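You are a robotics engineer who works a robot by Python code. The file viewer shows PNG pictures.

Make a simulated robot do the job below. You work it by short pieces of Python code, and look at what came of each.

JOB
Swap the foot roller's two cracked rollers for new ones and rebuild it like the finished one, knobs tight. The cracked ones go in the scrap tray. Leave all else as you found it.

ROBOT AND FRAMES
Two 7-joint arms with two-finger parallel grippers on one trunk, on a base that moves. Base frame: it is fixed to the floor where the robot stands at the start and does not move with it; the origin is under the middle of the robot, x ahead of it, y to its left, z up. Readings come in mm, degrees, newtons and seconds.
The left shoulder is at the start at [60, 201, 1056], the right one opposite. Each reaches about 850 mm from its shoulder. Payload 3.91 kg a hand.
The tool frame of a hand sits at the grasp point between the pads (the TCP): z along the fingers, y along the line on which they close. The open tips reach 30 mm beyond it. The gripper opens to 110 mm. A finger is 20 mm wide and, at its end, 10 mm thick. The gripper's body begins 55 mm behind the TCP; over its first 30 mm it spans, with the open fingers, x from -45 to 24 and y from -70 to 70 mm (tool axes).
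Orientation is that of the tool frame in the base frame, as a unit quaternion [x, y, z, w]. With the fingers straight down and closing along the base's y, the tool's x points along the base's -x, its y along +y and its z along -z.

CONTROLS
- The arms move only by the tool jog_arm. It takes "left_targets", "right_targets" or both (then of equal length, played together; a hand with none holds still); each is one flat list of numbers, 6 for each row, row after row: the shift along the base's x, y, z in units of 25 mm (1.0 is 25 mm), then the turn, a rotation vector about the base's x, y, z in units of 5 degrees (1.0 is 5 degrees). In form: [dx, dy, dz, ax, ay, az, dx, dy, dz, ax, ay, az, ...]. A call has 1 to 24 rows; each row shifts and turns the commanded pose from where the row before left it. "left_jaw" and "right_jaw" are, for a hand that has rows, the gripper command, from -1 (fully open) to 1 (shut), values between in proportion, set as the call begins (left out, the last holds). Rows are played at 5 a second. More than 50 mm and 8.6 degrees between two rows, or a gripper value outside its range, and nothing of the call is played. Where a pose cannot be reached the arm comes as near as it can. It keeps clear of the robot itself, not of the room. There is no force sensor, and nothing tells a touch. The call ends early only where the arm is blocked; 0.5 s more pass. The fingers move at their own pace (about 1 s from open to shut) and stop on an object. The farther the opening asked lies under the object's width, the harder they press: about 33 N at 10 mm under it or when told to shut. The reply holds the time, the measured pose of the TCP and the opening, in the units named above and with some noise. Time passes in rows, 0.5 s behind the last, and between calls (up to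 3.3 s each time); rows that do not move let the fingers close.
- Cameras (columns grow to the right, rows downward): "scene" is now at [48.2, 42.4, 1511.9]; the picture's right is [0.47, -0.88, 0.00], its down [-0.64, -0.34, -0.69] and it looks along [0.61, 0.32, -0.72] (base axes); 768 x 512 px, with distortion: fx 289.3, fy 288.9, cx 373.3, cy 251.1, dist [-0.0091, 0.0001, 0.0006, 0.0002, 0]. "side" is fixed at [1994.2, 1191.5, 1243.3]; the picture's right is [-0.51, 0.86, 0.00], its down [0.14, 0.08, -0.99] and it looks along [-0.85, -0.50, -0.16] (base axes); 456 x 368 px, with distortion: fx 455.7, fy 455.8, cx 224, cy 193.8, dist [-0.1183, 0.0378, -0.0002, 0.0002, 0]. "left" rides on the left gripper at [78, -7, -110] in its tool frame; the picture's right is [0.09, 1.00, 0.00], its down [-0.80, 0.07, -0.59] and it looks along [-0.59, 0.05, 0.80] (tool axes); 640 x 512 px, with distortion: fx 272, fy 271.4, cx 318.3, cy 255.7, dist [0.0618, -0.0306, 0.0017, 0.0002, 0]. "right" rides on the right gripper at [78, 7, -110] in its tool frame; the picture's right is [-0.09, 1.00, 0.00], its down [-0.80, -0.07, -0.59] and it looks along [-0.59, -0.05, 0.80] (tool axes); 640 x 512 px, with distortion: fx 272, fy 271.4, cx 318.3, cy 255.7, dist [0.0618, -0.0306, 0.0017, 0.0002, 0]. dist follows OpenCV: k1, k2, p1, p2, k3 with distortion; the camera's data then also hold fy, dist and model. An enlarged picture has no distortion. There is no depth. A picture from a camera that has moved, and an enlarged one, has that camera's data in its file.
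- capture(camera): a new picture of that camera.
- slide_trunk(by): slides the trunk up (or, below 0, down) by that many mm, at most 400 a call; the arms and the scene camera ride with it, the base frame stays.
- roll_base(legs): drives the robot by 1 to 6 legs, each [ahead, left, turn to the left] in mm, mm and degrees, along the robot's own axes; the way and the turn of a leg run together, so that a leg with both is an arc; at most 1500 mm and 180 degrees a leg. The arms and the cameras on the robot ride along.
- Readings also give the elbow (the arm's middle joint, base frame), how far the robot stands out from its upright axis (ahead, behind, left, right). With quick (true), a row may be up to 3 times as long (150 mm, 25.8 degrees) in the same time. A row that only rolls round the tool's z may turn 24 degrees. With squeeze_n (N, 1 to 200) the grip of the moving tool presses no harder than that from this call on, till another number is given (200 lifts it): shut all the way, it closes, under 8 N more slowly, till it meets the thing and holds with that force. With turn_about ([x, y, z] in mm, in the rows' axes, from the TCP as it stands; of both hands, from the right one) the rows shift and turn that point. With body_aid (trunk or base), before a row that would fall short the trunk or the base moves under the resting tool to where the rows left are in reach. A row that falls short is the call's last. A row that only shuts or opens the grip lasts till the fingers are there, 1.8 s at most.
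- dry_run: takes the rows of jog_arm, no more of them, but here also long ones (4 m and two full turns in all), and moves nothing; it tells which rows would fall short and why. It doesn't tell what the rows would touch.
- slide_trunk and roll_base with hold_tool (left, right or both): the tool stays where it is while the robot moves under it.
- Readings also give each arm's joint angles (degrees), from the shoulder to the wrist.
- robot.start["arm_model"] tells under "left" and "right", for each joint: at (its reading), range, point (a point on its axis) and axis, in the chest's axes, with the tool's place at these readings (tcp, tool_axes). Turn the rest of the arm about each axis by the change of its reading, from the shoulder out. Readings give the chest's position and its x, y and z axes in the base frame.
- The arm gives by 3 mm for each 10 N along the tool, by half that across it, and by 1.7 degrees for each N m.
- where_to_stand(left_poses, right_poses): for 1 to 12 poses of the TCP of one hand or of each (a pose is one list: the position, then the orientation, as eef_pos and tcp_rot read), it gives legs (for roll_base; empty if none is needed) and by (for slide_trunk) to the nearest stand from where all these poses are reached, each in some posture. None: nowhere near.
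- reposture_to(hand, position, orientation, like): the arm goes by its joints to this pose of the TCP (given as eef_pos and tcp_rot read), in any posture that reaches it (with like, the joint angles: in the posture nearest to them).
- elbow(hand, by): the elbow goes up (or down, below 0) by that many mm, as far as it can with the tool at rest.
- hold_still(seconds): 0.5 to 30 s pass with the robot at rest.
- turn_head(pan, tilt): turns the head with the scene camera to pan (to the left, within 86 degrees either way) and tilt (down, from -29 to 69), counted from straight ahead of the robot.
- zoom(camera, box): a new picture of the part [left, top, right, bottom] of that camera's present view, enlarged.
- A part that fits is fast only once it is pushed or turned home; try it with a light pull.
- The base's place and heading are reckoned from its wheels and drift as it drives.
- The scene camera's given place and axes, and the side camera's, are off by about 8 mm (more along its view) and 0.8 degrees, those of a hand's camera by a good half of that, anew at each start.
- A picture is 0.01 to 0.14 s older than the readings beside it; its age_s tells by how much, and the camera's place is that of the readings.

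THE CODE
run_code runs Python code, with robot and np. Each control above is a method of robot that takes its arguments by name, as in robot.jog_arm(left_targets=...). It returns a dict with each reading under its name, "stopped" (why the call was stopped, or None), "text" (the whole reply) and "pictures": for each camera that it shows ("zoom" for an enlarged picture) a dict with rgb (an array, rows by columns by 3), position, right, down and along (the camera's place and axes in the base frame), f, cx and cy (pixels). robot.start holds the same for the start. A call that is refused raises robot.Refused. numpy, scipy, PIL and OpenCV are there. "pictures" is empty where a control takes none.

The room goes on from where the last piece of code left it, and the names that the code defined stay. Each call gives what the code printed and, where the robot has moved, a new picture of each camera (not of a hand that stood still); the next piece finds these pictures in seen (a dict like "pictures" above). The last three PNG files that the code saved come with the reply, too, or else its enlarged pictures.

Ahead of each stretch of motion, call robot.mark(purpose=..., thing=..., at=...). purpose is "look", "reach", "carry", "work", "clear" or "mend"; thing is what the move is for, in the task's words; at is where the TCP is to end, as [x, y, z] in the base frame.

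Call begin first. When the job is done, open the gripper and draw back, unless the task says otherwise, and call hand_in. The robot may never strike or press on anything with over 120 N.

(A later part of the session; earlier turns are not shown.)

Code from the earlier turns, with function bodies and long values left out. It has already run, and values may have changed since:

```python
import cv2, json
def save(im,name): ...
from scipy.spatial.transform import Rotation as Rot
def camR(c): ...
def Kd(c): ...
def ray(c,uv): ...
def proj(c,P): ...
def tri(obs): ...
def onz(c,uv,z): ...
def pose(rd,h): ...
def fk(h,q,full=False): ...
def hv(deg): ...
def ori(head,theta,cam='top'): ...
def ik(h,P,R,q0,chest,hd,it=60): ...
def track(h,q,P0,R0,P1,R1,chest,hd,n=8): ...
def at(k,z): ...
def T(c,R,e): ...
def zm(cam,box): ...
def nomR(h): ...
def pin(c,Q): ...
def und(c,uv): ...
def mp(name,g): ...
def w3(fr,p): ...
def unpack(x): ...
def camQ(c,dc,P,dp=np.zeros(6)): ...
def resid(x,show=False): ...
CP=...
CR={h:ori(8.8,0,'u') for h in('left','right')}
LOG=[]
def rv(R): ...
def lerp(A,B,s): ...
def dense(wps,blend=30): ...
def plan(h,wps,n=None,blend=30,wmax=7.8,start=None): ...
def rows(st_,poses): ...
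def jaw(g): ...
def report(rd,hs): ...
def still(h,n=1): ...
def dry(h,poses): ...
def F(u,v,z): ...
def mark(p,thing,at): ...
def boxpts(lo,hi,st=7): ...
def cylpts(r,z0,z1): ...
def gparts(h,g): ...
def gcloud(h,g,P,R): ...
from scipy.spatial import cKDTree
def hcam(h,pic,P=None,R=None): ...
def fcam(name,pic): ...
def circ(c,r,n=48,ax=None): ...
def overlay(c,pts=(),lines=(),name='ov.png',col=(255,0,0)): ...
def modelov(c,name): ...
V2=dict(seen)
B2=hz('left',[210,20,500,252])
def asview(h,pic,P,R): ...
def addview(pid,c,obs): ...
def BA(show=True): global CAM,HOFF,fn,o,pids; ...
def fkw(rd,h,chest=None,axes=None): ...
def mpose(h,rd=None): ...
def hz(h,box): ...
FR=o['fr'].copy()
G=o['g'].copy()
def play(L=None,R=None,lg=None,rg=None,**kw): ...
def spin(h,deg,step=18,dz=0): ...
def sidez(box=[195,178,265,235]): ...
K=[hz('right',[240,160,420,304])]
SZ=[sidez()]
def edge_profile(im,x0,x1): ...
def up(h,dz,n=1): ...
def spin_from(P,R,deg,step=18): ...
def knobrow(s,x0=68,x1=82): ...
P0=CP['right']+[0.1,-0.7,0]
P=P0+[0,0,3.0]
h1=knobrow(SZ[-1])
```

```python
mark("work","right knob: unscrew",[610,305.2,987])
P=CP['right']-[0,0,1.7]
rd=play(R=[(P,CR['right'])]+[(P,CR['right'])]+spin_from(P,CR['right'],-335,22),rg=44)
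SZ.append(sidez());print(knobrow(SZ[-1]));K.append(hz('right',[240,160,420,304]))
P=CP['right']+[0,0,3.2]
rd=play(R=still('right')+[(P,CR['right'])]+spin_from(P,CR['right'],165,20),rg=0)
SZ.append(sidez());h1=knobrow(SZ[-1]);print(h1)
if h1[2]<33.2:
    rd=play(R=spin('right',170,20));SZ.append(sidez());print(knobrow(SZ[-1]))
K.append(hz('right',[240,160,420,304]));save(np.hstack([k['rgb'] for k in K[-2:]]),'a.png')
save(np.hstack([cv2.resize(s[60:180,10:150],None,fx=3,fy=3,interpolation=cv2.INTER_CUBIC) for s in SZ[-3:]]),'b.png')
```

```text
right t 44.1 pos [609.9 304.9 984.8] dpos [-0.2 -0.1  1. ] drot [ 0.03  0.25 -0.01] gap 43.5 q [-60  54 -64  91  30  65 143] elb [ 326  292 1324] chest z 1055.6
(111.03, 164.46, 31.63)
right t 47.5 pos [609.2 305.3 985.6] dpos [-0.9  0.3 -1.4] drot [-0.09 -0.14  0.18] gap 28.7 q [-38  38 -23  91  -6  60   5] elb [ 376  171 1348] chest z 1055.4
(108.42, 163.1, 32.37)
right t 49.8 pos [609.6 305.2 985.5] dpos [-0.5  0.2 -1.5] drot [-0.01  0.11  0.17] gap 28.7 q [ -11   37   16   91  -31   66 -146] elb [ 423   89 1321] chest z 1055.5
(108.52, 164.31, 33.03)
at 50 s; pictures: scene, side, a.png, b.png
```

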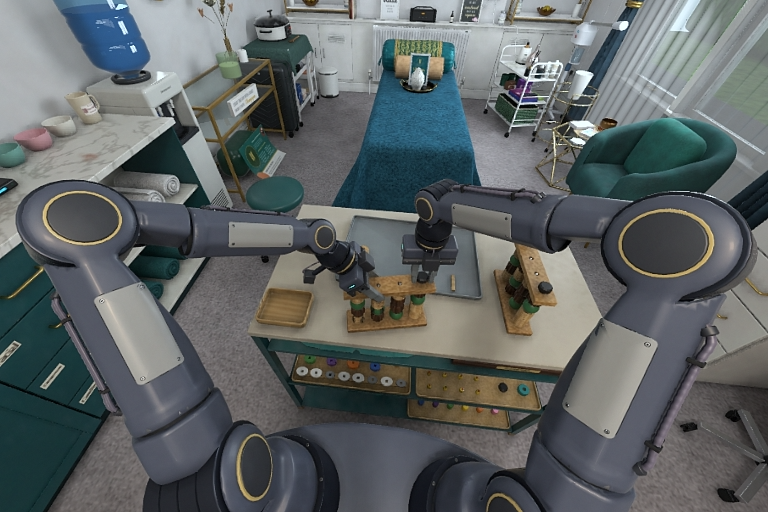

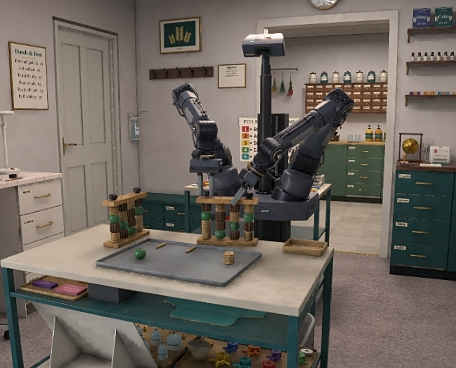

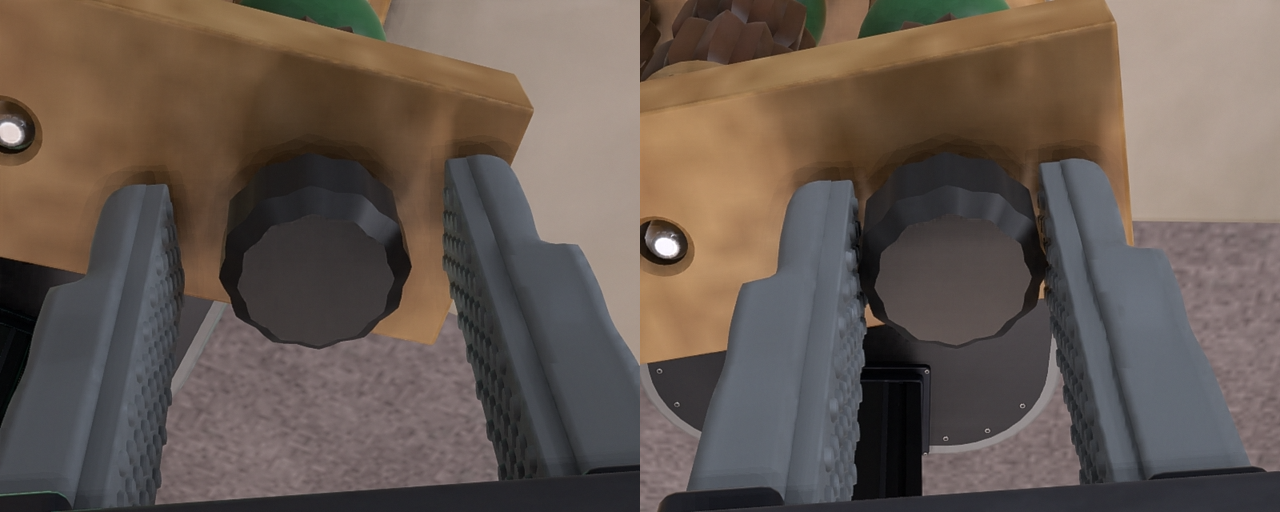

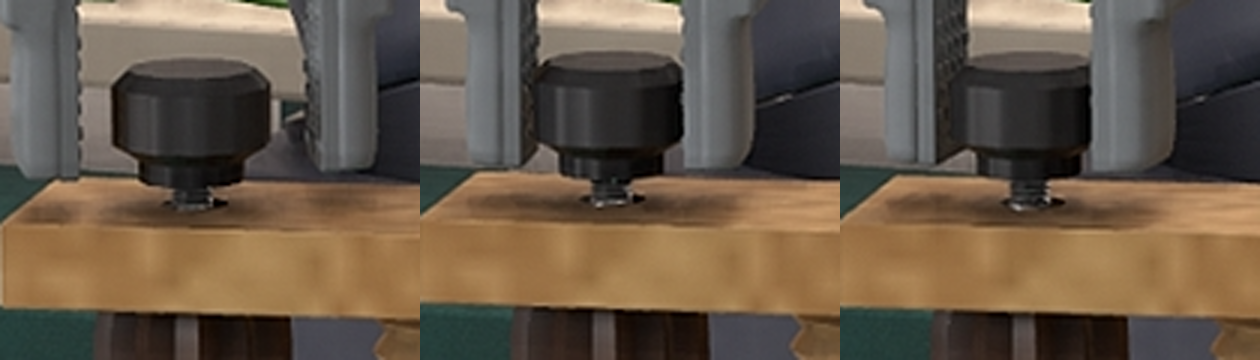

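```python
def showside(n=3):
    save(np.hstack([cv2.resize(s[50:180,10:150],None,fx=3,fy=3,interpolation=cv2.INTER_CUBIC) for s in SZ[-n:]]),'b.png')
mark("work","right knob: unscrew",[610,305.2,988.5])
h0=knobrow(SZ[-1])[2]
P=CP['right']-[0,0,1.8]
rd=play(R=[(P,CR['right'])]+[(P,CR['right'])]+spin_from(P,CR['right'],-335,22),rg=44)
SZ.append(sidez());print(knobrow(SZ[-1]));K.append(hz('right',[240,160,420,304]))
P=CP['right']+[0,0,3.2]
rd=play(R=still('right')+[(P,CR['right'])]+spin_from(P,CR['right'],165,20),rg=0)
SZ.append(sidez());h1=knobrow(SZ[-1]);print(h1)
if h1[2]<h0+1.3:
    rd=play(R=spin('right',170,20));SZ.append(sidez());print(knobrow(SZ[-1]))
K.append(hz('right',[240,160,420,304]));save(np.hstack([k['rgb'] for k in K[-2:]]),'a.png');showside()
```

```text
right t 54.1 pos [609.1 305.4 986.6] dpos [-1.   0.4  1.4] drot [-0.04  0.11 -0.48] gap 44.0 q [-60  54 -63  91  29  65 144] elb [ 325  286 1323] chest z 1056.2
(109.0, 164.5, 32.86)
right t 57.4 pos [609.7 305.7 990. ] dpos [-0.4  0.7  1.6] drot [ 0.14 -0.09 -0.04] gap 28.9 q [-38  38 -23  90  -6  60   6] elb [ 374  166 1350] chest z 1056.2
(102.55, 164.36, 36.59)
at 57 s; pictures: scene, right, side, a.png, b.png
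```

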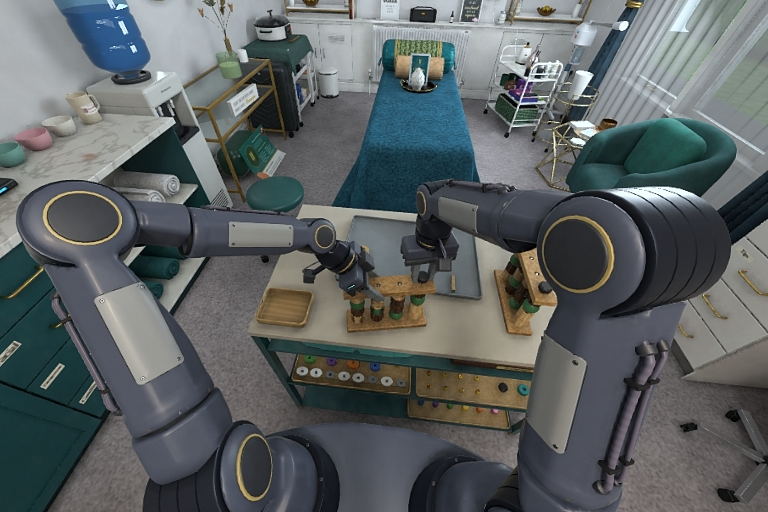

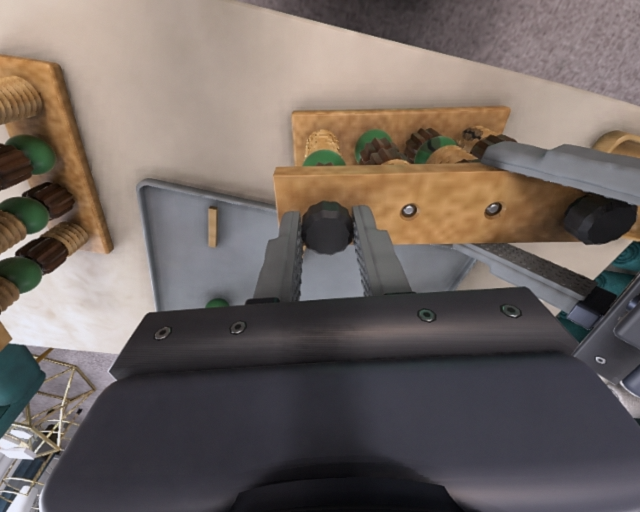

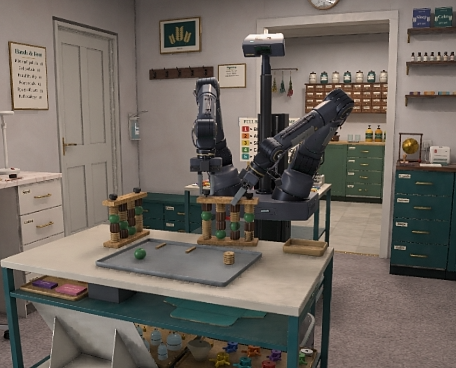

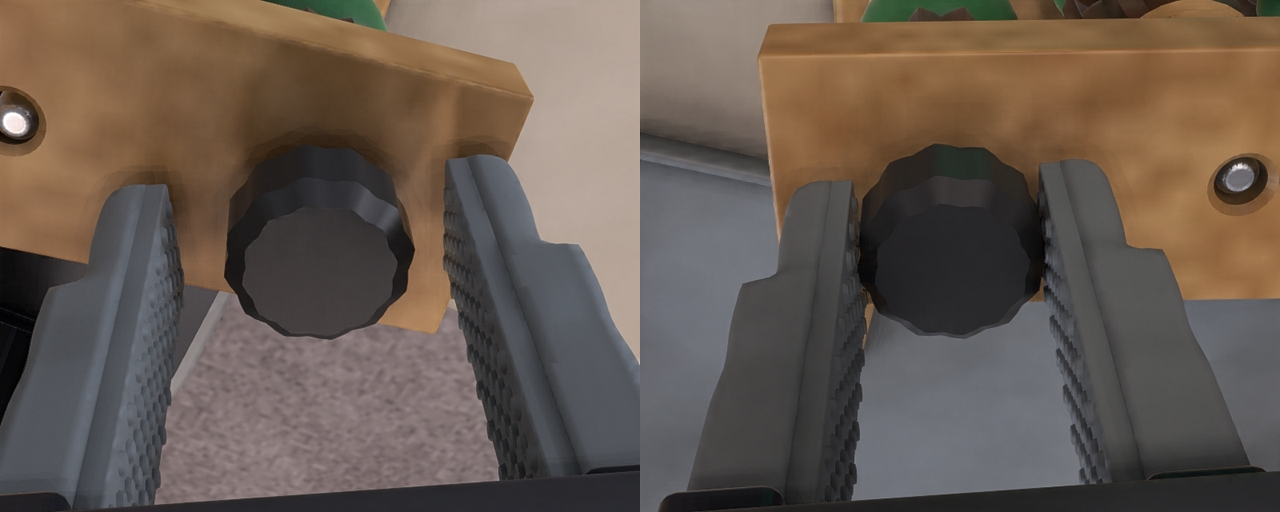

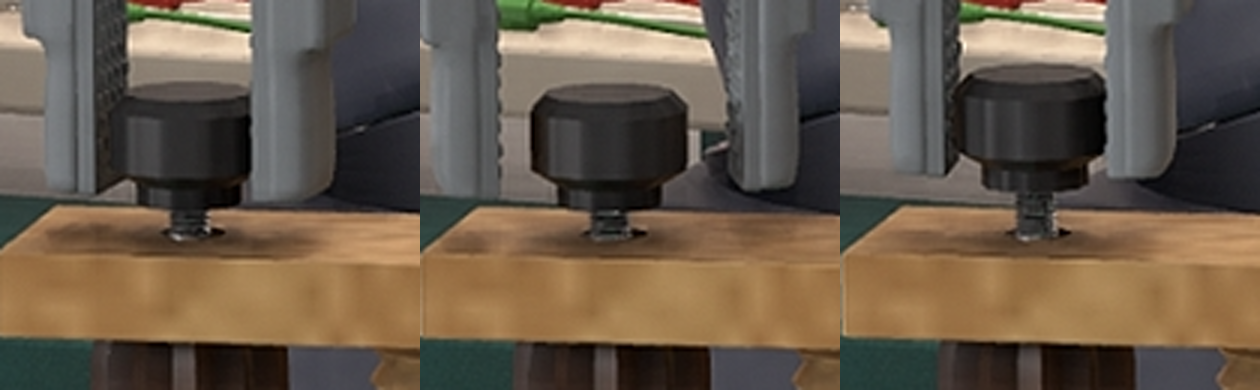

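```python
Pk4=CP['right'].copy();Rk4=CR['right'].copy()
spot4=np.array([745,240,0.])
mark("carry","right knob, to the work tray",[745,240,818])
p=plan('right',[(Pk4+[0,0,38],Rk4,14,14),(spot4+[0,0,1015],ori(215,0),42,50),(spot4+[0,0,850],ori(220,0),36)])
print(len(p),dry('right',p))
rd=play(R=p+[p[-1]])
D1=hz('right',[120,20,520,340]);D2=zm('side',[185,178,265,243]);D3=zm('side',[140,222,200,271])
```

```text
11 every row is in reach
right t 60.0 pos [742.6 238.5 850.1] dpos [-2.4 -1.5  0.1] drot [-0.04  0.11 -0.38] gap 28.9 q [-14  61 -19  68  -4  54 -24] elb [ 497  168 1236] chest z 1057.0
at 60 s; pictures: scene, right, side, 110_zoom.png, 111_zoom.png, 112_zoom.png
```

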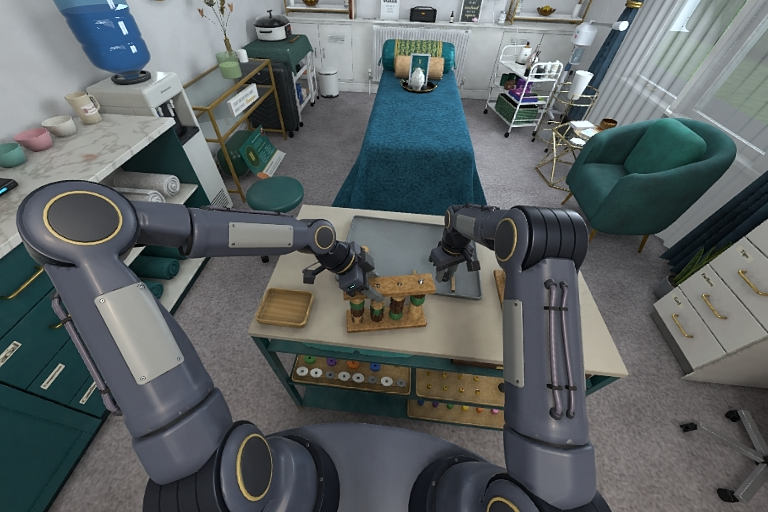

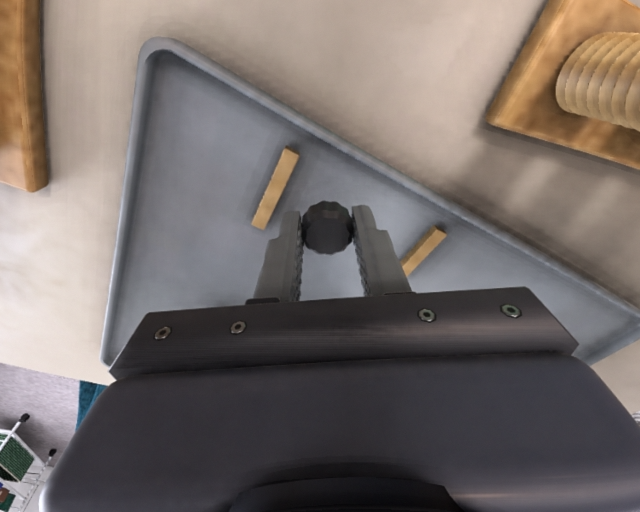

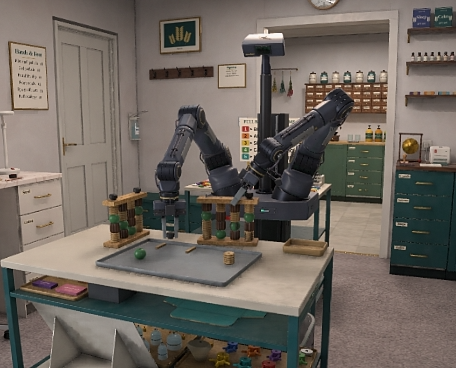

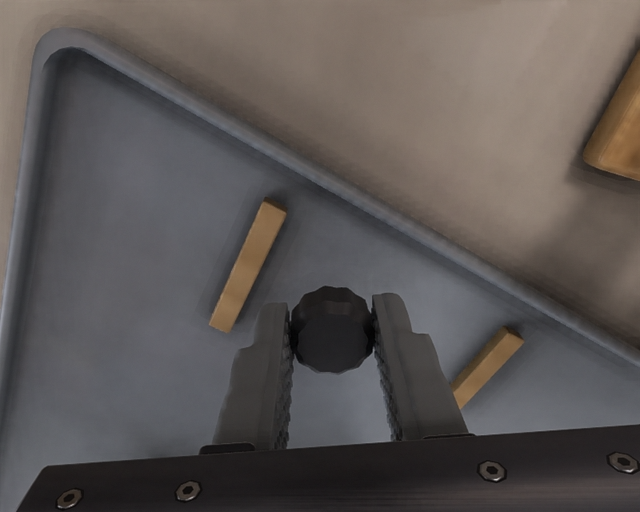

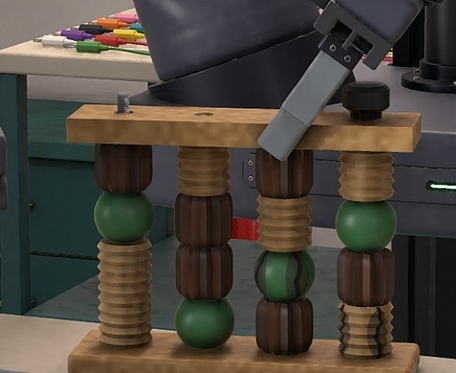

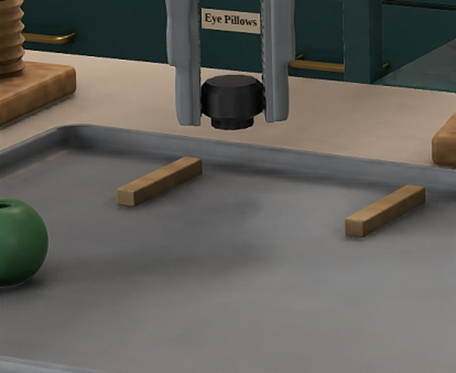

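```python
R2n=hcam('right',V2['right'],*mpose('right',LOG[0][1]));B2=hcam('left',B2,*mpose('left',LOG[0][1]));D3c=fcam('side',D3)
print(tri([(R2n,(453.5,126.5)),(D1,(275,205))]),tri([(R2n,(497,81.5)),(D1,(219,328))]),tri([(R2n,(384.5,48.5)),(D1,(514,333)),(B2,(437,221))]))
print(tri([(D3c,(125,191)),(D1,(219,328))]),tri([(D3c,(194,157)),(D1,(275,205))]),tri([(D3c,(417,185)),(D1,(514,333))]))
print('knob bottom by side cam',proj(D3c,D1['P']-[0,0,35.2]),proj(D3c,D1['P']-[0,0,30]))
```

```text
(array([727.21, 202.64, 791.21]), [0.8, 0.8]) (array([783.54, 209.34, 792.06]), [1.1, 1.1]) (array([715.12, 319.71, 789.49]), [1.0, 0.5, 0.9])
(array([785.58, 209.17, 790.54]), [0.1, 0.1]) (array([726.32, 202.97, 791.09]), [0.3, 0.3]) (array([714.01, 320.83, 790.5 ]), [1.4, 1.4])
knob bottom by side cam [[231.61 126.12]] [[231.33 115.27]]
at 60 s; pictures: none, as the robot has not moved
```

```python
ZT=782.7
p=plan('right',[(spot4+[0,0,817.6],ori(220,0),12)])
rd=play(R=p+[p[-1]])
E1=zm('side',[140,222,200,271])
rd=play(R=still('right'),rg=52)
E2=zm('side',[140,222,200,271]);E3=hz('right',[240,160,420,304])
save(np.hstack([E1['rgb'],E2['rgb']]),'a.png');save(E3['rgb'],'b.png')
```

```text
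right t 61.3 pos [744.4 239.9 818. ] dpos [-0.6 -0.1  0.4] drot [-0.04  0.11 -0.38] gap 28.9 q [-13  64 -19  67  -4  52 -24] elb [ 505  172 1218] chest z 1057.0
right t 62.3 pos [744.3 240.2 818.2] dpos [-0.7  0.2  0.6] drot [-0.08  0.22 -0.01] gap 51.9 q [-13  64 -18  67  -4  52 -24] elb [ 505  172 1218] chest z 1057.0
at 62 s; pictures: scene, right, side, a.png, b.png
```

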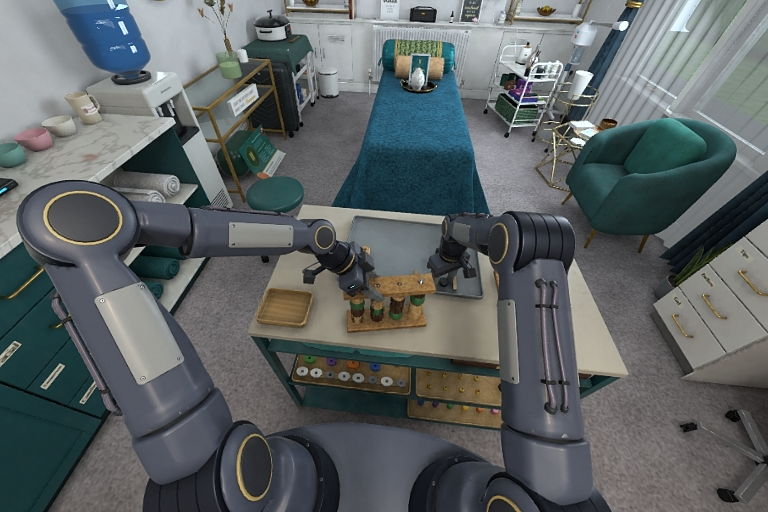

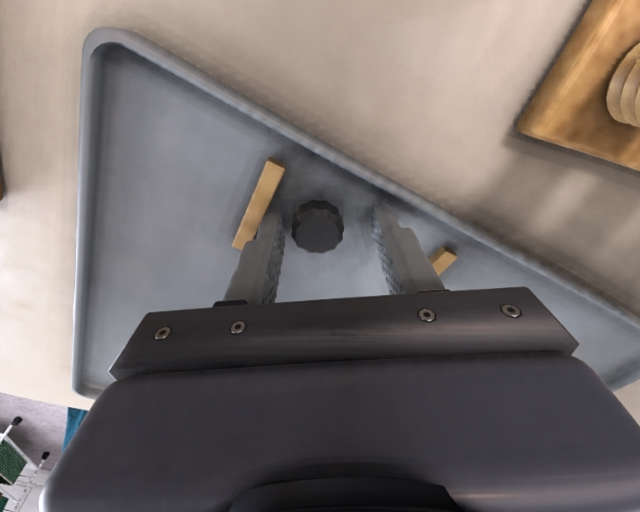

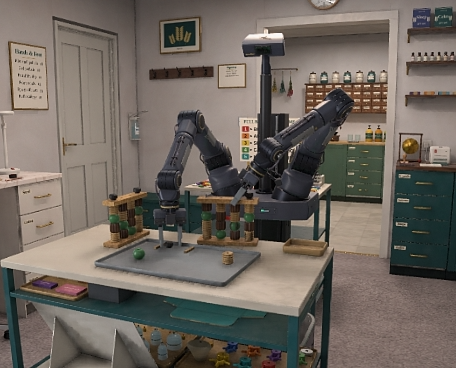

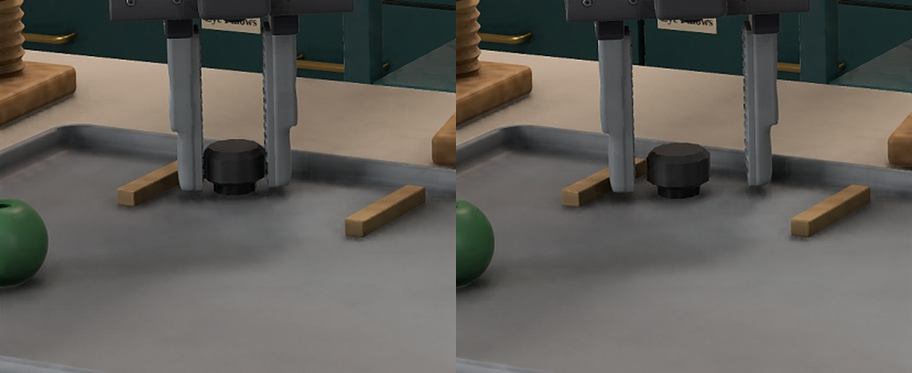

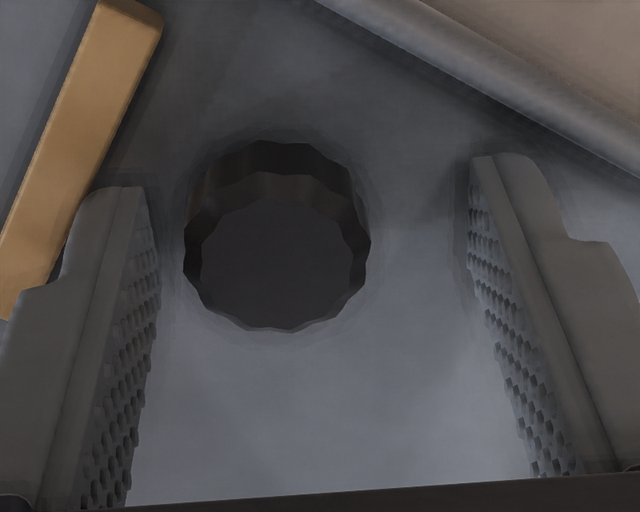

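```python
ZT=781.3;ZTAB=777.5
knob4=onz(E3,(276,266),ZT+22);print('knob4 parked',knob4)
def sd_box(P,c,head,half):
    q=np.abs((P-c)@Rot.from_euler('z',head,degrees=True).as_matrix())-half
    return np.linalg.norm(np.maximum(q,0),axis=1)+np.minimum(q.max(1),0)
def sd_cyl(P,c,r,z0,z1):
    q=np.c_[np.linalg.norm(P[:,:2]-np.array(c)[:2],axis=1)-r,np.abs(P[:,2]-(z0+z1)/2)-(z1-z0)/2]
    return np.linalg.norm(np.maximum(q,0),axis=1)+np.minimum(q.max(1),0)
W={}
def wbox(n,c,head,half): W[n]=lambda P,c=np.array(c,float),h=head,hf=np.array(half,float):sd_box(P,c,h,hf)
def wcyl(n,c,r,z0,z1): W[n]=lambda P,c=np.array(c,float):sd_cyl(P,c,r,z0,z1)
def wrims(n,c,head,a,b,z0,z1,t=5):
    for i,(du,dv,hu,hv_) in enumerate([(a-t/2,0,t/2,b),(-a+t/2,0,t/2,b),(0,b-t/2,a,t/2),(0,-b+t/2,a,t/2)]):
        wbox(n+str(i),np.r_[c[:2],(z0+z1)/2]+hv(head)*du+hv(head+90)*dv,head,(hu,hv_,(z1-z0)/2))
wbox('table',(797,285,ZTAB-15),8.2,(285,497,15))
wbox('finished',(745,28,875),4,(114,30,100))
wcyl('knob4',knob4,15,ZT,ZT+22)
STK={1:['rib','dark','ball','rib'],2:['dark','ball','rib','dark'],3:['ball','dark','dark','rib'],4:['rib','rib','ball','dark']}
RAD=dict(rib=17,dark=17.7,ball=19);HR=34.0;Z0=792.5;ZP=945
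def wframe(plate=True):
    s=G[0];wbox('base',F(1.5*s,0,Z0-7.5),FR[2],(1.5*s+32,25,7.5))
    for k in range(1,5):
        wcyl('rod%d'%k,F((k-1)*s,0,0),4,Z0,ZP+(12 if k in(1,4) else -.7))
        for j in range(4):
            n='s%d_%d'%(k,j)
            if j<len(STK[k]): wcyl(n,F((k-1)*s,0,0),RAD[STK[k][j]],Z0+j*HR,Z0+(j+1)*HR)
            else: W.pop(n,None)
    if plate: wbox('plate',F(1.5*s,0,ZP-7.5),FR[2],(1.5*s+32,25,7.5))
    else: W.pop('plate',None)
wframe();wcyl('knob1',F(0,0,0),15,ZP,ZP+22)
def interp(st_,poses,k=2):
    out=[];A=st_
    for B in poses: out+=[lerp(A,B,(i+1)/k) for i in range(k)];A=B
    return out
def clear(h,poses,g,skip=(),thr=15,held=None,start=None):
    parts=gparts(h,g)
    if held is not None: parts['held']=held
    res={}
    for i,(P,R) in enumerate(interp(start or (CP[h],CR[h]),poses)):
        for pn,pts in parts.items():
            Q=pts@R.T+P
            for n,f in W.items():
                if n in skip: continue
                if f(Q.mean(0)[None])[0]>130+thr: continue
                d=f(Q).min()
                if d<thr and d<res.get((pn,n),(1e9,))[0]: res[(pn,n)]=(round(float(d),1),i//2)
    return dict(sorted(res.items(),key=lambda kv:kv[1]))
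def between(pL,pR,gl,gr):
    N=max(len(pL),len(pR));pL=list(pL)+[pL[-1]]*(N-len(pL));pR=list(pR)+[pR[-1]]*(N-len(pR))
    return [round(cKDTree(gcloud('left',gl,*a)).query(gcloud('right',gr,*b))[0].min()) for a,b in zip(pL,pR)]
s_=G[0];hd=FR[2]
RholdR=ori(hd+180,35,'u');PholdR=T(F(2*s_,0,937.5),RholdR,20)
Pk1=F(0,0,980.5);Rk1=ori(-25,0)
pR=plan('right',[(CP['right']+[0,0,45],CR['right'],25,20),(np.array([715,255,1010]),ori(245,0)@Rot.from_euler('y',-10,degrees=True).as_matrix(),42,50),(PholdR+[0,0,55],RholdR,30)])
pL=still('left')+plan('left',[(CP['left']+[0,0,40],CR['left'],20,20),(Pk1+[0,0,45],Rk1)])
print(len(pL),len(pR),dry('left',pL),dry('right',pR));print(clear('left',pL,62),clear('right',pR,52));print(between(pL,pR,62,62))
print(np.degrees(rv(RholdR@CR['right'].T)),RholdR[:,2],pR[7][1][:,2])
```

```text
knob4 parked [746.36 234.98 803.3 ]
21 13 every row is in reach every row is in reach
{('fing', 'knob1'): (3.8, 10), ('fing', 'plate'): (5.1, 2), ('fing', 's2_3'): (12.4, 0)} {('fing', 'knob4'): (6.3, 0)}
[139, 139, 131, 119, 110, 95, 81, 71, 65, 57, 47, 38, 34, 35, 36, 34, 34, 35, 37, 41, 44]
[36.01 -9.5  68.14] [-0.2   0.54 -0.82] [ 0.02  0.31 -0.95]
at 62 s; pictures: scene, side
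```

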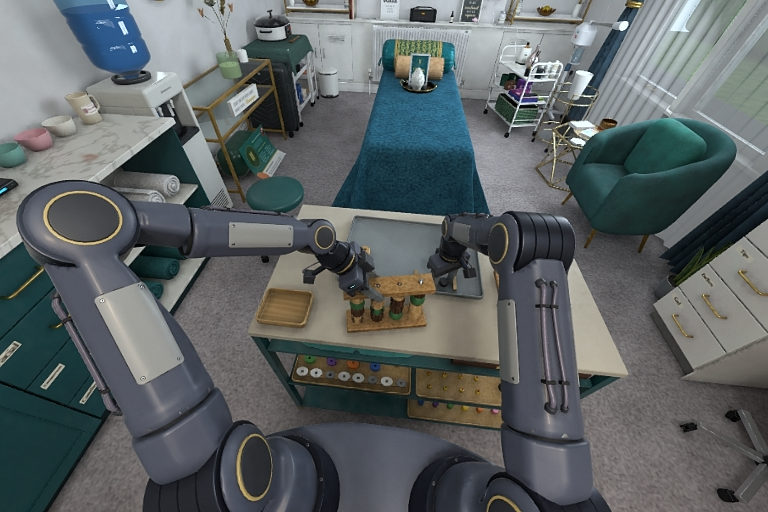

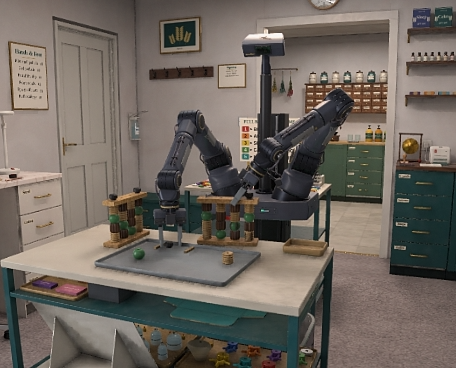

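```python
pL=still('left')+plan('left',[(CP['left']+[0,0,52]-CR['left'][:,2]*8,CR['left'],22,18),(Pk1+[0,0,45],Rk1)])
pR=plan('right',[(CP['right']+[0,0,45],CR['right'],25,20),(np.array([715,255,1010]),ori(245,0)@Rot.from_euler('y',-10,degrees=True).as_matrix(),42,50),(PholdR+[0,0,55],RholdR,30)],n=19)
print(len(pL),len(pR),clear('left',pL,62),clear('right',pR,52),between(pL,pR,62,52))
mark("reach","top plate (right hand) and left knob (left hand)",Pk1)
rd=play(L=pL+[pL[-1]],R=still('right')+pR,lg=62)
print([l for l in rd['text'].split('\n') if 'allow' in l])
H1=hz('right',[190,20,480,252]);H2=hz('left',[200,90,430,274]);H3=fcam('scene',zm('scene',[320,200,500,320]))
for c,n in((H1,'a.png'),(H2,'b.png'),(H3,'c.png')): modelov(c,n)
```

```text
22 19 {('fing', 'plate'): (5.1, 1), ('fing', 's2_3'): (12.4, 0), ('fing', 'knob1'): (14.0, 11)} {('fing', 'knob4'): (6.3, 0), ('fing', 'table'): (14.2, 0)} [139, 140, 141, 136, 127, 118, 111, 101, 91, 81, 73, 66, 61, 58, 56, 56, 50, 40, 36, 38, 42, 44]
left t 67.5 pos [ 557.3  450.9 1025.7] dpos [ 1.49 -1.29  0.2 ] drot [-0.22  0.05 -0.07] gap 61.6 q [  16   44   62   94  -52   84 -155] elb [ 352  689 1266] chest z 1055.0
right t 67.5 pos [ 596.1  344.1 1011.6] dpos [-0.09  0.14  2.72] drot [ 0.16  0.26 -0.31] gap 52.0 q [ -3  34  13  92  10  58 -92] elb [ 420   57 1319] chest z 1055.0
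["left joints allow a turn about the tool's z of: [20.0, -360.0]", "right joints allow a turn about the tool's z of: [300.0, -130.0]"]
at 68 s; pictures: scene, right, left, side, a.png, b.png, c.png
```

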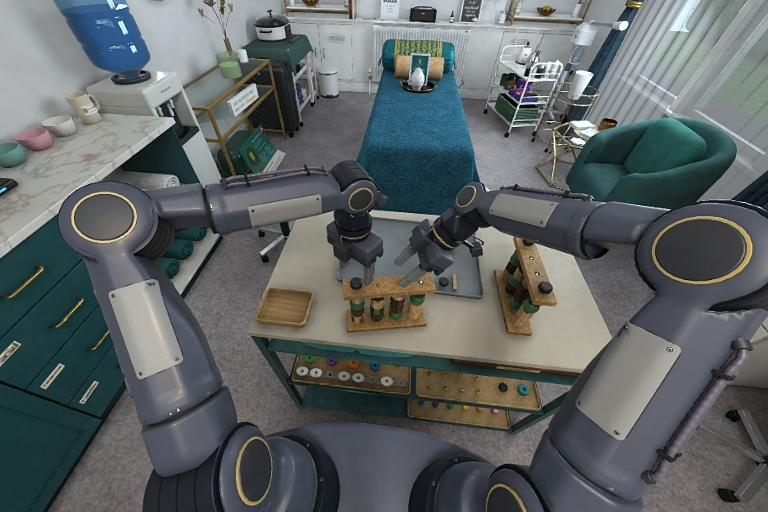

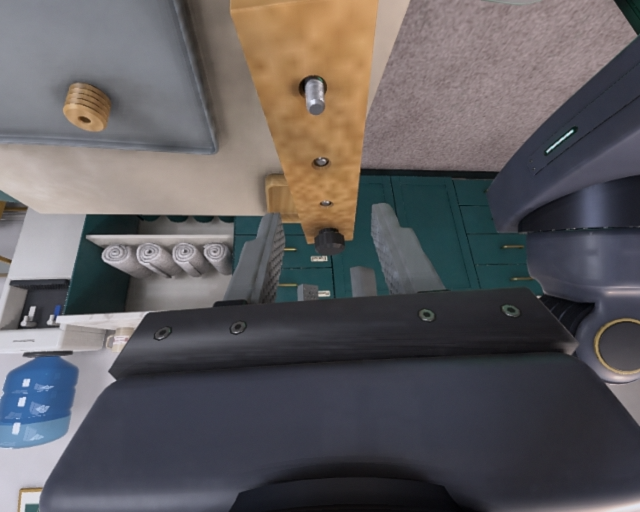

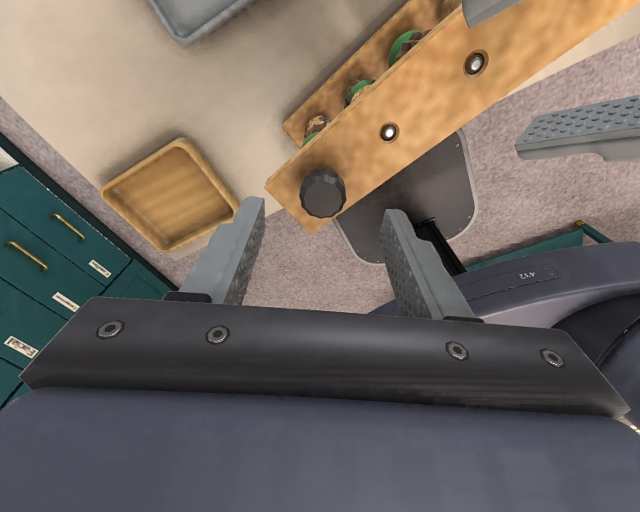

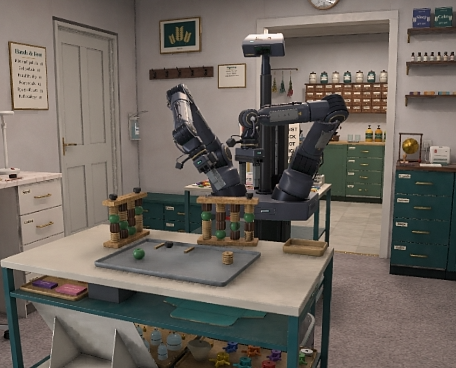

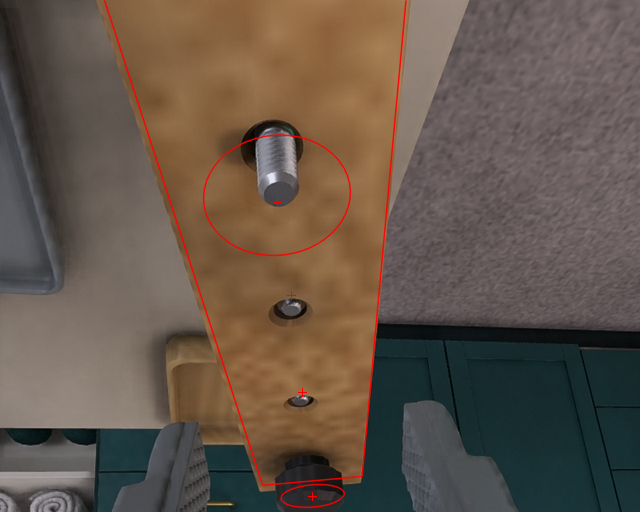

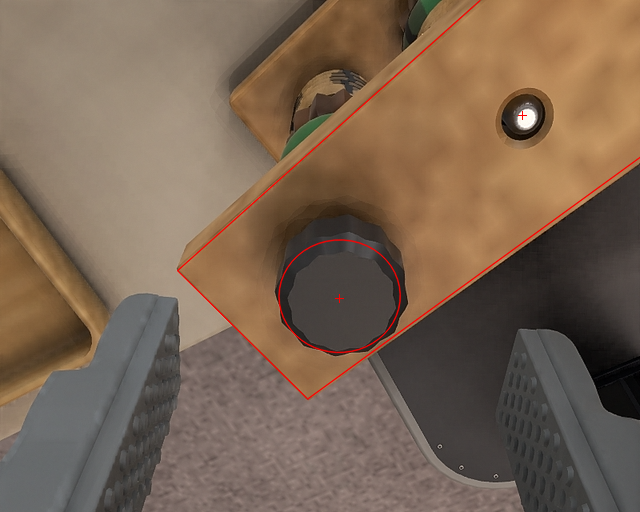

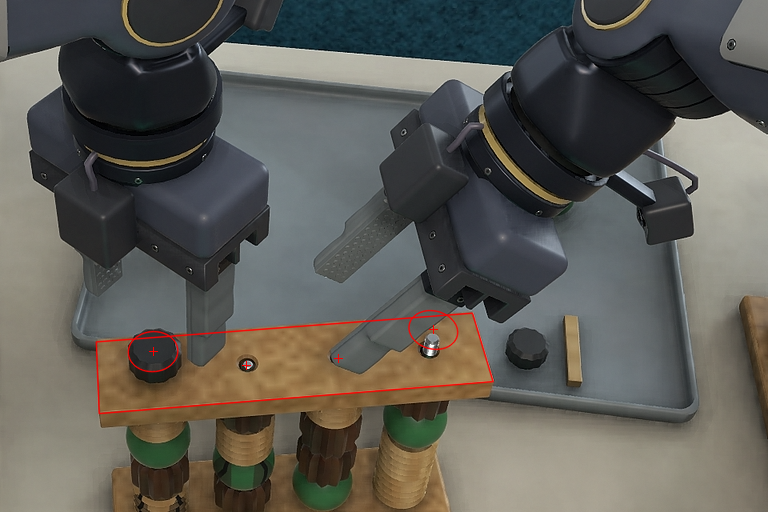

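```python
for cm,r_ in LOG:
    s=''
    for h in('left','right'):
        p,R,e=fkw(r_,h)
        s+=' | %s rd %s fk %s elb %s'%(h[0],(np.array(r_[h+'_eef_pos'])-cm[h][0]).round(1),(p-cm[h][0]).round(1),(np.array(r_[h+'_elbow'])-e).round(1))
    print(r_['t'],s)
H1c=hcam('right',H1);H2c=hcam('left',H2)
for nm,c in(('meas',H1),('cmd',H1c)): print(nm,'r3',onz(c,(291,306),944.3),'r2',onz(c,(301,399),944.3),'hole4',onz(c,(272,145),945),'stud',onz(c,(278,192),957))
for nm,c in(('meas',H2),('cmd',H2c)): print(nm,'r2',onz(c,(526,117),944.3),'k1',onz(c,(341,302),967))
print([F(k*s_,0,0) for k in range(4)])
```

```text
8.4  | l rd [-0.5 -1.4 -1.9] fk [-0.8 -1.5 -1.7] elb [-2.8 -0.8 -0.9] | r rd [ 2.  -0.4  0.8] fk [ 1.4 -0.1  1. ] elb [-2.9  0.   0.4]
9.8  | l rd [-0.7  0.3 -1.7] fk [-0.4  0.6 -1.1] elb [-1.  -3.2 -0.9] | r rd [-2.1  1.2  1.2] fk [-2.5  1.8  1.7] elb [-2.5 -1.8  2.3]
11.3  | l rd [-0.6  1.3  0.3] fk [-0.4  0.6 -0.8] elb [-1.  -3.2 -0.9] | r rd [-0.1  0.2  1.4] fk [-1.5  0.2  0.8] elb [-1.1 -1.1 -0.6]
12.0  | l rd [-0.6  1.2  0.3] fk [-0.3  0.6 -0.8] elb [-1.1 -3.2 -0.9] | r rd [-0.3  1.8  1.2] fk [-0.8  0.5  1. ] elb [-1.4 -3.5 -0.3]
14.6  | l rd [-0.8  1.1  0.3] fk [-0.8 -0.3 -0.6] elb [-1.7 -3.1 -1. ] | r rd [1.2 1.2 1.9] fk [0.  1.1 1.8] elb [-1.   0.4  1.2]
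17.1  | l rd [-0.6  1.   0.3] fk [-0.8 -1.   1.3] elb [-1.5 -2.2 -3.2] | r rd [-0.3  0.2  4.4] fk [-1.4 -0.4  4.2] elb [-2.2  0.4 -0.6]
17.7  | l rd [-0.4  0.8  0.3] fk [-0.3 -1.   1.1] elb [-2.  -2.4 -2.9] | r rd [-0.5  0.1  0.9] fk [-1.3  0.1  0.9] elb [-1.7 -2.6 -2.7]
22.4  | l rd [-0.9  1.3  0.2] fk [-1.  -0.8  1.1] elb [-1.1 -2.4 -3.2] | r rd [-0.1 -0.3  3.1] fk [-0.9 -1.   2.9] elb [-1.  -1.1 -0. ]
25.7  | l rd [-1.1  0.8  0.2] fk [-0.6 -1.2 -0.9] elb [-1.8 -2.8 -0.4] | r rd [ 0.4  0.9 -0.1] fk [-0.1 -0.6 -0.4] elb [-0.3 -1.6  0.9]
28.0  | l rd [-0.8  0.8  0.2] fk [-1.4 -1.3 -0.4] elb [-1.3 -2.1 -1.8] | r rd [ 1.4 -0.2 -0.3] fk [-0.9 -1.6  0.2] elb [-0.5 -0.1  0.8]
28.8  | l rd [-0.4 -1.4 -0. ] fk [-1.2 -1.3  0. ] elb [-0.3  0.1 -0.7] | r rd [-0.6  0.7 -2.4] fk [-1.5 -0.7 -2. ] elb [-1.6  0.2  0.6]
29.3  | l rd [-1.4  0.1 -0.8] fk [-1.5 -2.  -0.4] elb [-2.1  2.  -0.9] | r rd [ 0.9 -1.   0.7] fk [-1.1 -2.1  1.5] elb [-2.1  0.3 -0.8]
33.8  | l rd [-1.4  0.4 -0.8] fk [-1.5 -1.7 -0.5] elb [-2.1 -1.8 -0.6] | r rd [0.1 0.3 2.9] fk [-0.7 -0.4  2.7] elb [-1.3  3.6  0. ]
37.3  | l rd [-1.  -0.6 -0.4] fk [-1.9 -1.8 -0.4] elb [-1.2  2.8 -0.2] | r rd [-0.5  1.1 -0.8] fk [-1.2  0.3 -0. ] elb [-1.8 -0.8 -0.3]
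39.8  | l rd [-0.7 -0.6 -0.4] fk [-1.  -1.7 -0.2] elb [-3.6  1.6  0.2] | r rd [ 0.7  0.2 -0.3] fk [-0.7 -1.1  0.8] elb [-3.   0.6  1.2]
44.1  | l rd [-0.8 -0.5 -0.4] fk [-1.6 -1.1 -0.9] elb [-1.2 -3.4  1.6] | r rd [-0.2 -0.1  1. ] fk [-0.6 -0.8  1.4] elb [-1.6  3.8  0.8]
47.5  | l rd [-0.6 -1.  -0.1] fk [-1.  -2.2  0.4] elb [-0.1  1.5  2.1] | r rd [-0.9  0.3 -1.4] fk [-0.5 -1.1 -0.7] elb [-1.   3.2 -0.3]
49.8  | l rd [ 0.1 -1.4 -0.9] fk [-1.2 -1.9 -0.3] elb [-1.   2.4  1.6] | r rd [-0.5  0.2 -1.5] fk [-0.7 -0.7 -1.3] elb [-2.5  0.1  0.9]
54.1  | l rd [ 0.  -0.9 -0.9] fk [-0.9 -0.7  1. ] elb [-2.6 -1.4 -1.8] | r rd [-1.   0.4  1.4] fk [-1.3 -0.3  2.4] elb [-2.6  0.5 -3. ]
57.4  | l rd [-0.3 -0.4 -1.2] fk [-1.2 -0.3  0.9] elb [-1.6 -0.3 -0.9] | r rd [-0.4  0.7  1.6] fk [-0.5 -0.2  2.8] elb [-0.7 -0.8 -0.6]
60.0  | l rd [-0.3 -0.3 -1.2] fk [-0.8 -0.7 -0.3] elb [-2.  -0.5  0.9] | r rd [-2.4 -1.5  0.1] fk [-2.7 -3.4 -0.4] elb [-2.  -0.3 -0.7]
61.3  | l rd [-0.2 -0.3 -1.2] fk [-0.8 -0.7 -0.3] elb [-2.  -0.5  0.9] | r rd [-0.6 -0.1  0.4] fk [-0.7 -0.8  1.6] elb [-3.8 -0.2  0.2]
62.3  | l rd [-0.2 -0.3 -1.2] fk [-0.8 -0.7 -0.3] elb [-2.  -0.5  0.9] | r rd [-0.7  0.2  0.6] fk [-0.4 -1.1  1.7] elb [-4.   0.3  0.4]
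67.5  | l rd [ 1.5 -1.3  0.2] fk [ 0.3 -1.6  1. ] elb [-3.3  1.1  2.4] | r rd [-0.1  0.1  2.7] fk [-0.3 -1.5  2.2] elb [-0.8  0.8 -0.5]
meas r3 [590.84 358.98 944.3 ] r2 [572.69 408.47 944.3 ] hole4 [608.93 310.62 945.  ] stud [608.35 310.78 957.  ]
cmd r3 [592.27 355.26 944.3 ] r2 [574.39 403.09 944.3 ] hole4 [610.15 308.35 945.  ] stud [609.63 308.29 957.  ]
meas r2 [573.35 402.71 944.3 ] k1 [555.83 451.75 967.  ]
cmd r2 [572.07 404.32 944.3 ] k1 [554.46 453.19 967.  ]
[array([555.81, 452.19,   0.  ]), array([574.  , 403.45,   0.  ]), array([592.18, 354.71,   0.  ]), array([610.36, 305.96,   0.  ])]
at 68 s; pictures: none, as the robot has not moved
```

```python
PholdR=T(F(2*s_,0.3,937.5),RholdR,20);Pk1=np.array([555.1,452.5,980.0])
pR=still('right')+plan('right',[(PholdR,RholdR,16)]);pL=plan('left',[(Pk1,Rk1,14)],n=len(pR))
print(clear('left',pL,46),clear('right',pR,66),between(pL,pR,46,66))
print('sweep',[round(cKDTree(gcloud('right',50,PholdR,RholdR)).query(gcloud('left',46,Pk1,ori(a,0)))[0].min()) for a in range(0,360,20)])
rd=play(L=pL+[pL[-1]],R=pR,lg=46,rg=66)
I1=hz('right',[200,120,440,312]);I2=hz('left',[230,150,410,294])
I1=hcam('right',I1);I2=hcam('left',I2)
modelov(I1,'a.png')
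overlay(I2,[I2['P']*[1,1,0]+[0,0,967]],[circ(I2['P']*[1,1,0]+[0,0,967],12.3),circ(I2['P']*[1,1,0]+[0,0,964],15)],'b.png');
```

```text
{('fing', 'plate'): (5.0, 5), ('fing', 'knob1'): (8.0, 5)} {('fing', 'plate'): (7.7, 4)} [44, 44, 44, 45, 45, 46]
sweep [38, 42, 31, 30, 38, 55, 56, 38, 30, 31, 42, 38, 43, 46, 43, 43, 50, 43]
left t 69.5 pos [555.8 451.9 982.8] dpos [ 0.7 -0.6  2.8] drot [-0.2   0.16  0.04] gap 45.6 q [  17   47   58   98  -56   78 -153] elb [ 363  693 1250] chest z 1055.0
right t 69.5 pos [597.2 343.6 955.3] dpos [ 0.73 -0.46  1.42] drot [ 0.16  0.26 -0.31] gap 65.6 q [  0  40  13  94   9  51 -95] elb [ 444   60 1300] chest z 1055.0
at 70 s; pictures: scene, right, left, side, a.png, b.png
```

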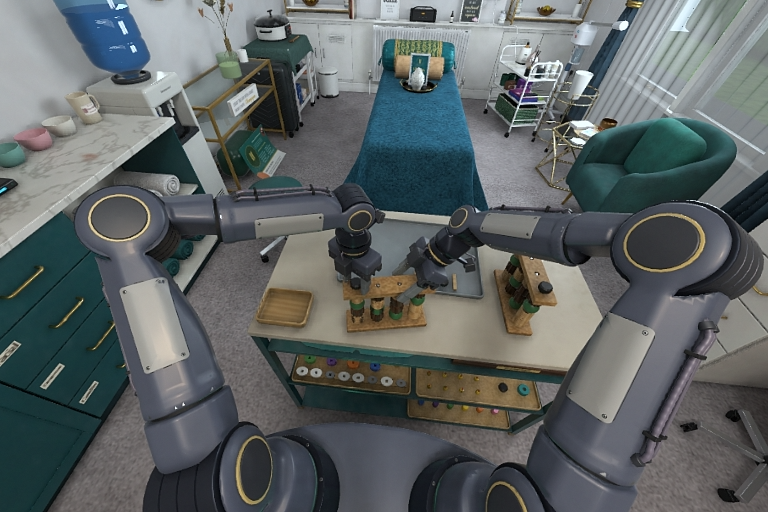

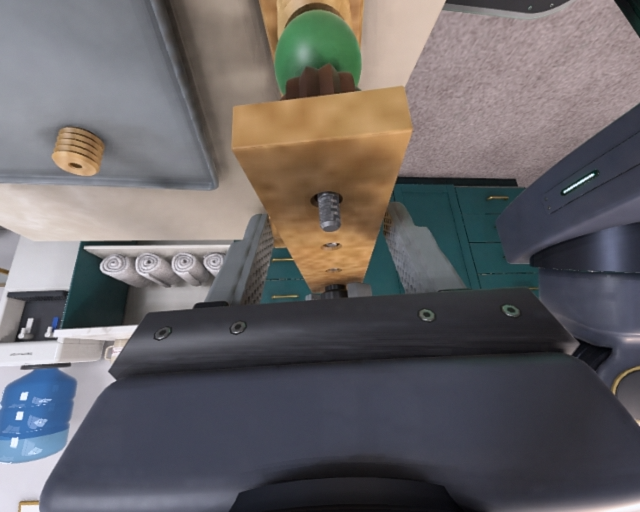

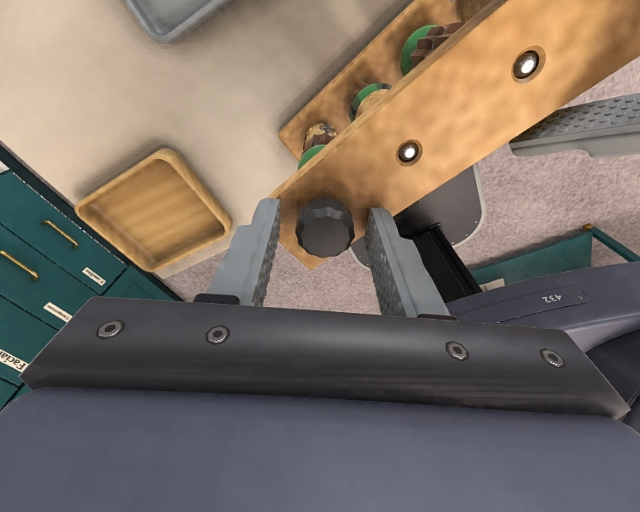

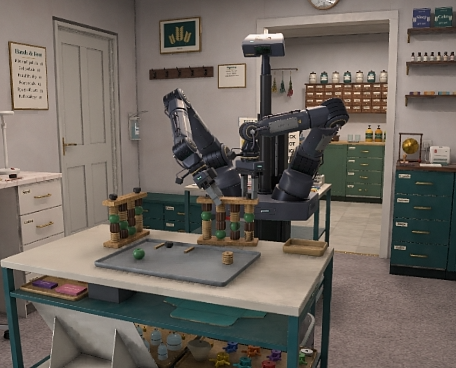

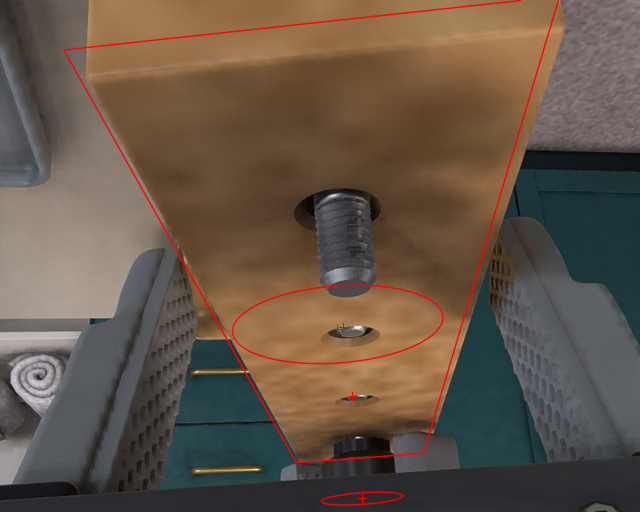

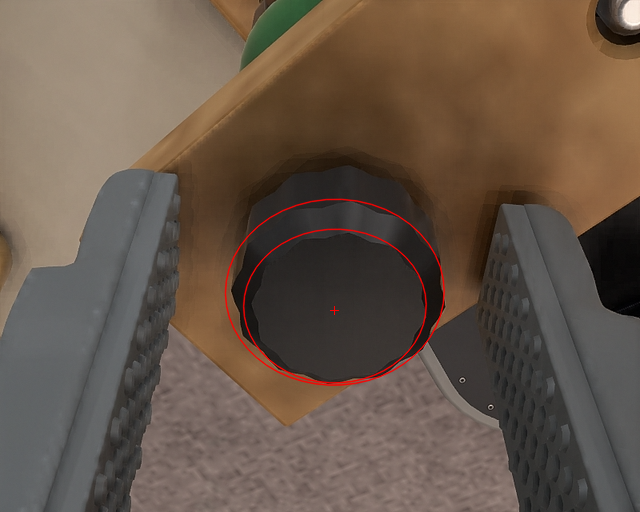

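```python
def knob1row(s):
    p=edge_profile(s,345,359);d=np.diff(p)
    c=[i for i in range(90,132) if 25<p[i-3]<62 and p[i+2]<22 and d[i]<=d[i-1] and d[i]<=d[i+1]]
    i=c[0] if c else 100+np.argmin(d[100:132]);w=np.clip(-d[i-1:i+2],0,None);a=(w*np.arange(i-1,i+2)).sum()/w.sum()
    p2=edge_profile(s,298,312);d=np.diff(p2);i=160+np.argmin(d[160:182]);w=np.clip(-d[i-1:i+2],0,None);b=(w*np.arange(i-1,i+2)).sum()/w.sum()
    return float(round(a,2)),float(round(b,2)),float(round((b-a)*0.592,2))
def showside1(n=3):
    save(np.hstack([cv2.resize(s[55:190,280:420],None,fx=3,fy=3,interpolation=cv2.INTER_CUBIC) for s in SZ[-n:]]),'b.png')
print(robot.dry_run(left_targets=rows((CP['left'],CR['left']),spin('left',380,20)))['text'])
mark("work","left knob: unscrew, right hand holding the plate",Pk1)
nn=hv(hd+90)
pr=[(CP['right']-0.7*nn,CR['right'])];pl=[(CP['left']+CR['left'][:,1]*0.3-[0,0,0.5],CR['left'])]
rd=play(L=pl*4,R=pr*4,rg=0)
SZ=[sidez()];print(knob1row(SZ[-1]))
P=CP['left']+[0,0,1.0]
rd=play(L=still('left')+[(P,CR['left'])]+spin_from(P,CR['left'],375,20),lg=0)
print([l for l in rd['text'].split('\n') if 'allow' in l])
SZ.append(sidez());print(knob1row(SZ[-1]));showside1(2)
I3=hcam('left',hz('left',[230,150,410,294]));save(I3['rgb'],'a.png')
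```

```text
every row is in reach
left t 71.1 pos [555.  451.5 981.6] dpos [ 0.03 -0.73  2.1 ] drot [-0.2   0.16  0.04] gap 45.6 q [  17   47   58   98  -56   78 -153] elb [ 364  691 1249] chest z 1055.0
right t 71.1 pos [596.7 343.3 954.7] dpos [ 0.89 -0.52  0.82] drot [ 0.17  0.21 -0.16] gap 49.8 q [  0  40  13  94   9  51 -95] elb [ 444   60 1300] chest z 1055.0
(124.41, 169.87, 26.91)
left t 76.7 pos [554.9 452.  981.6] dpos [-0.07 -0.23  1.1 ] drot [-0.12 -0.1   0.36] gap 28.8 q [-52  39 -42  99   6  56 174] elb [ 292  467 1360] chest z 1056.1
["left joints allow a turn about the tool's z of: [360.0, -40.0]"]
(121.99, 169.46, 28.1)
at 77 s; pictures: scene, right, left, side, b.png, a.png
```

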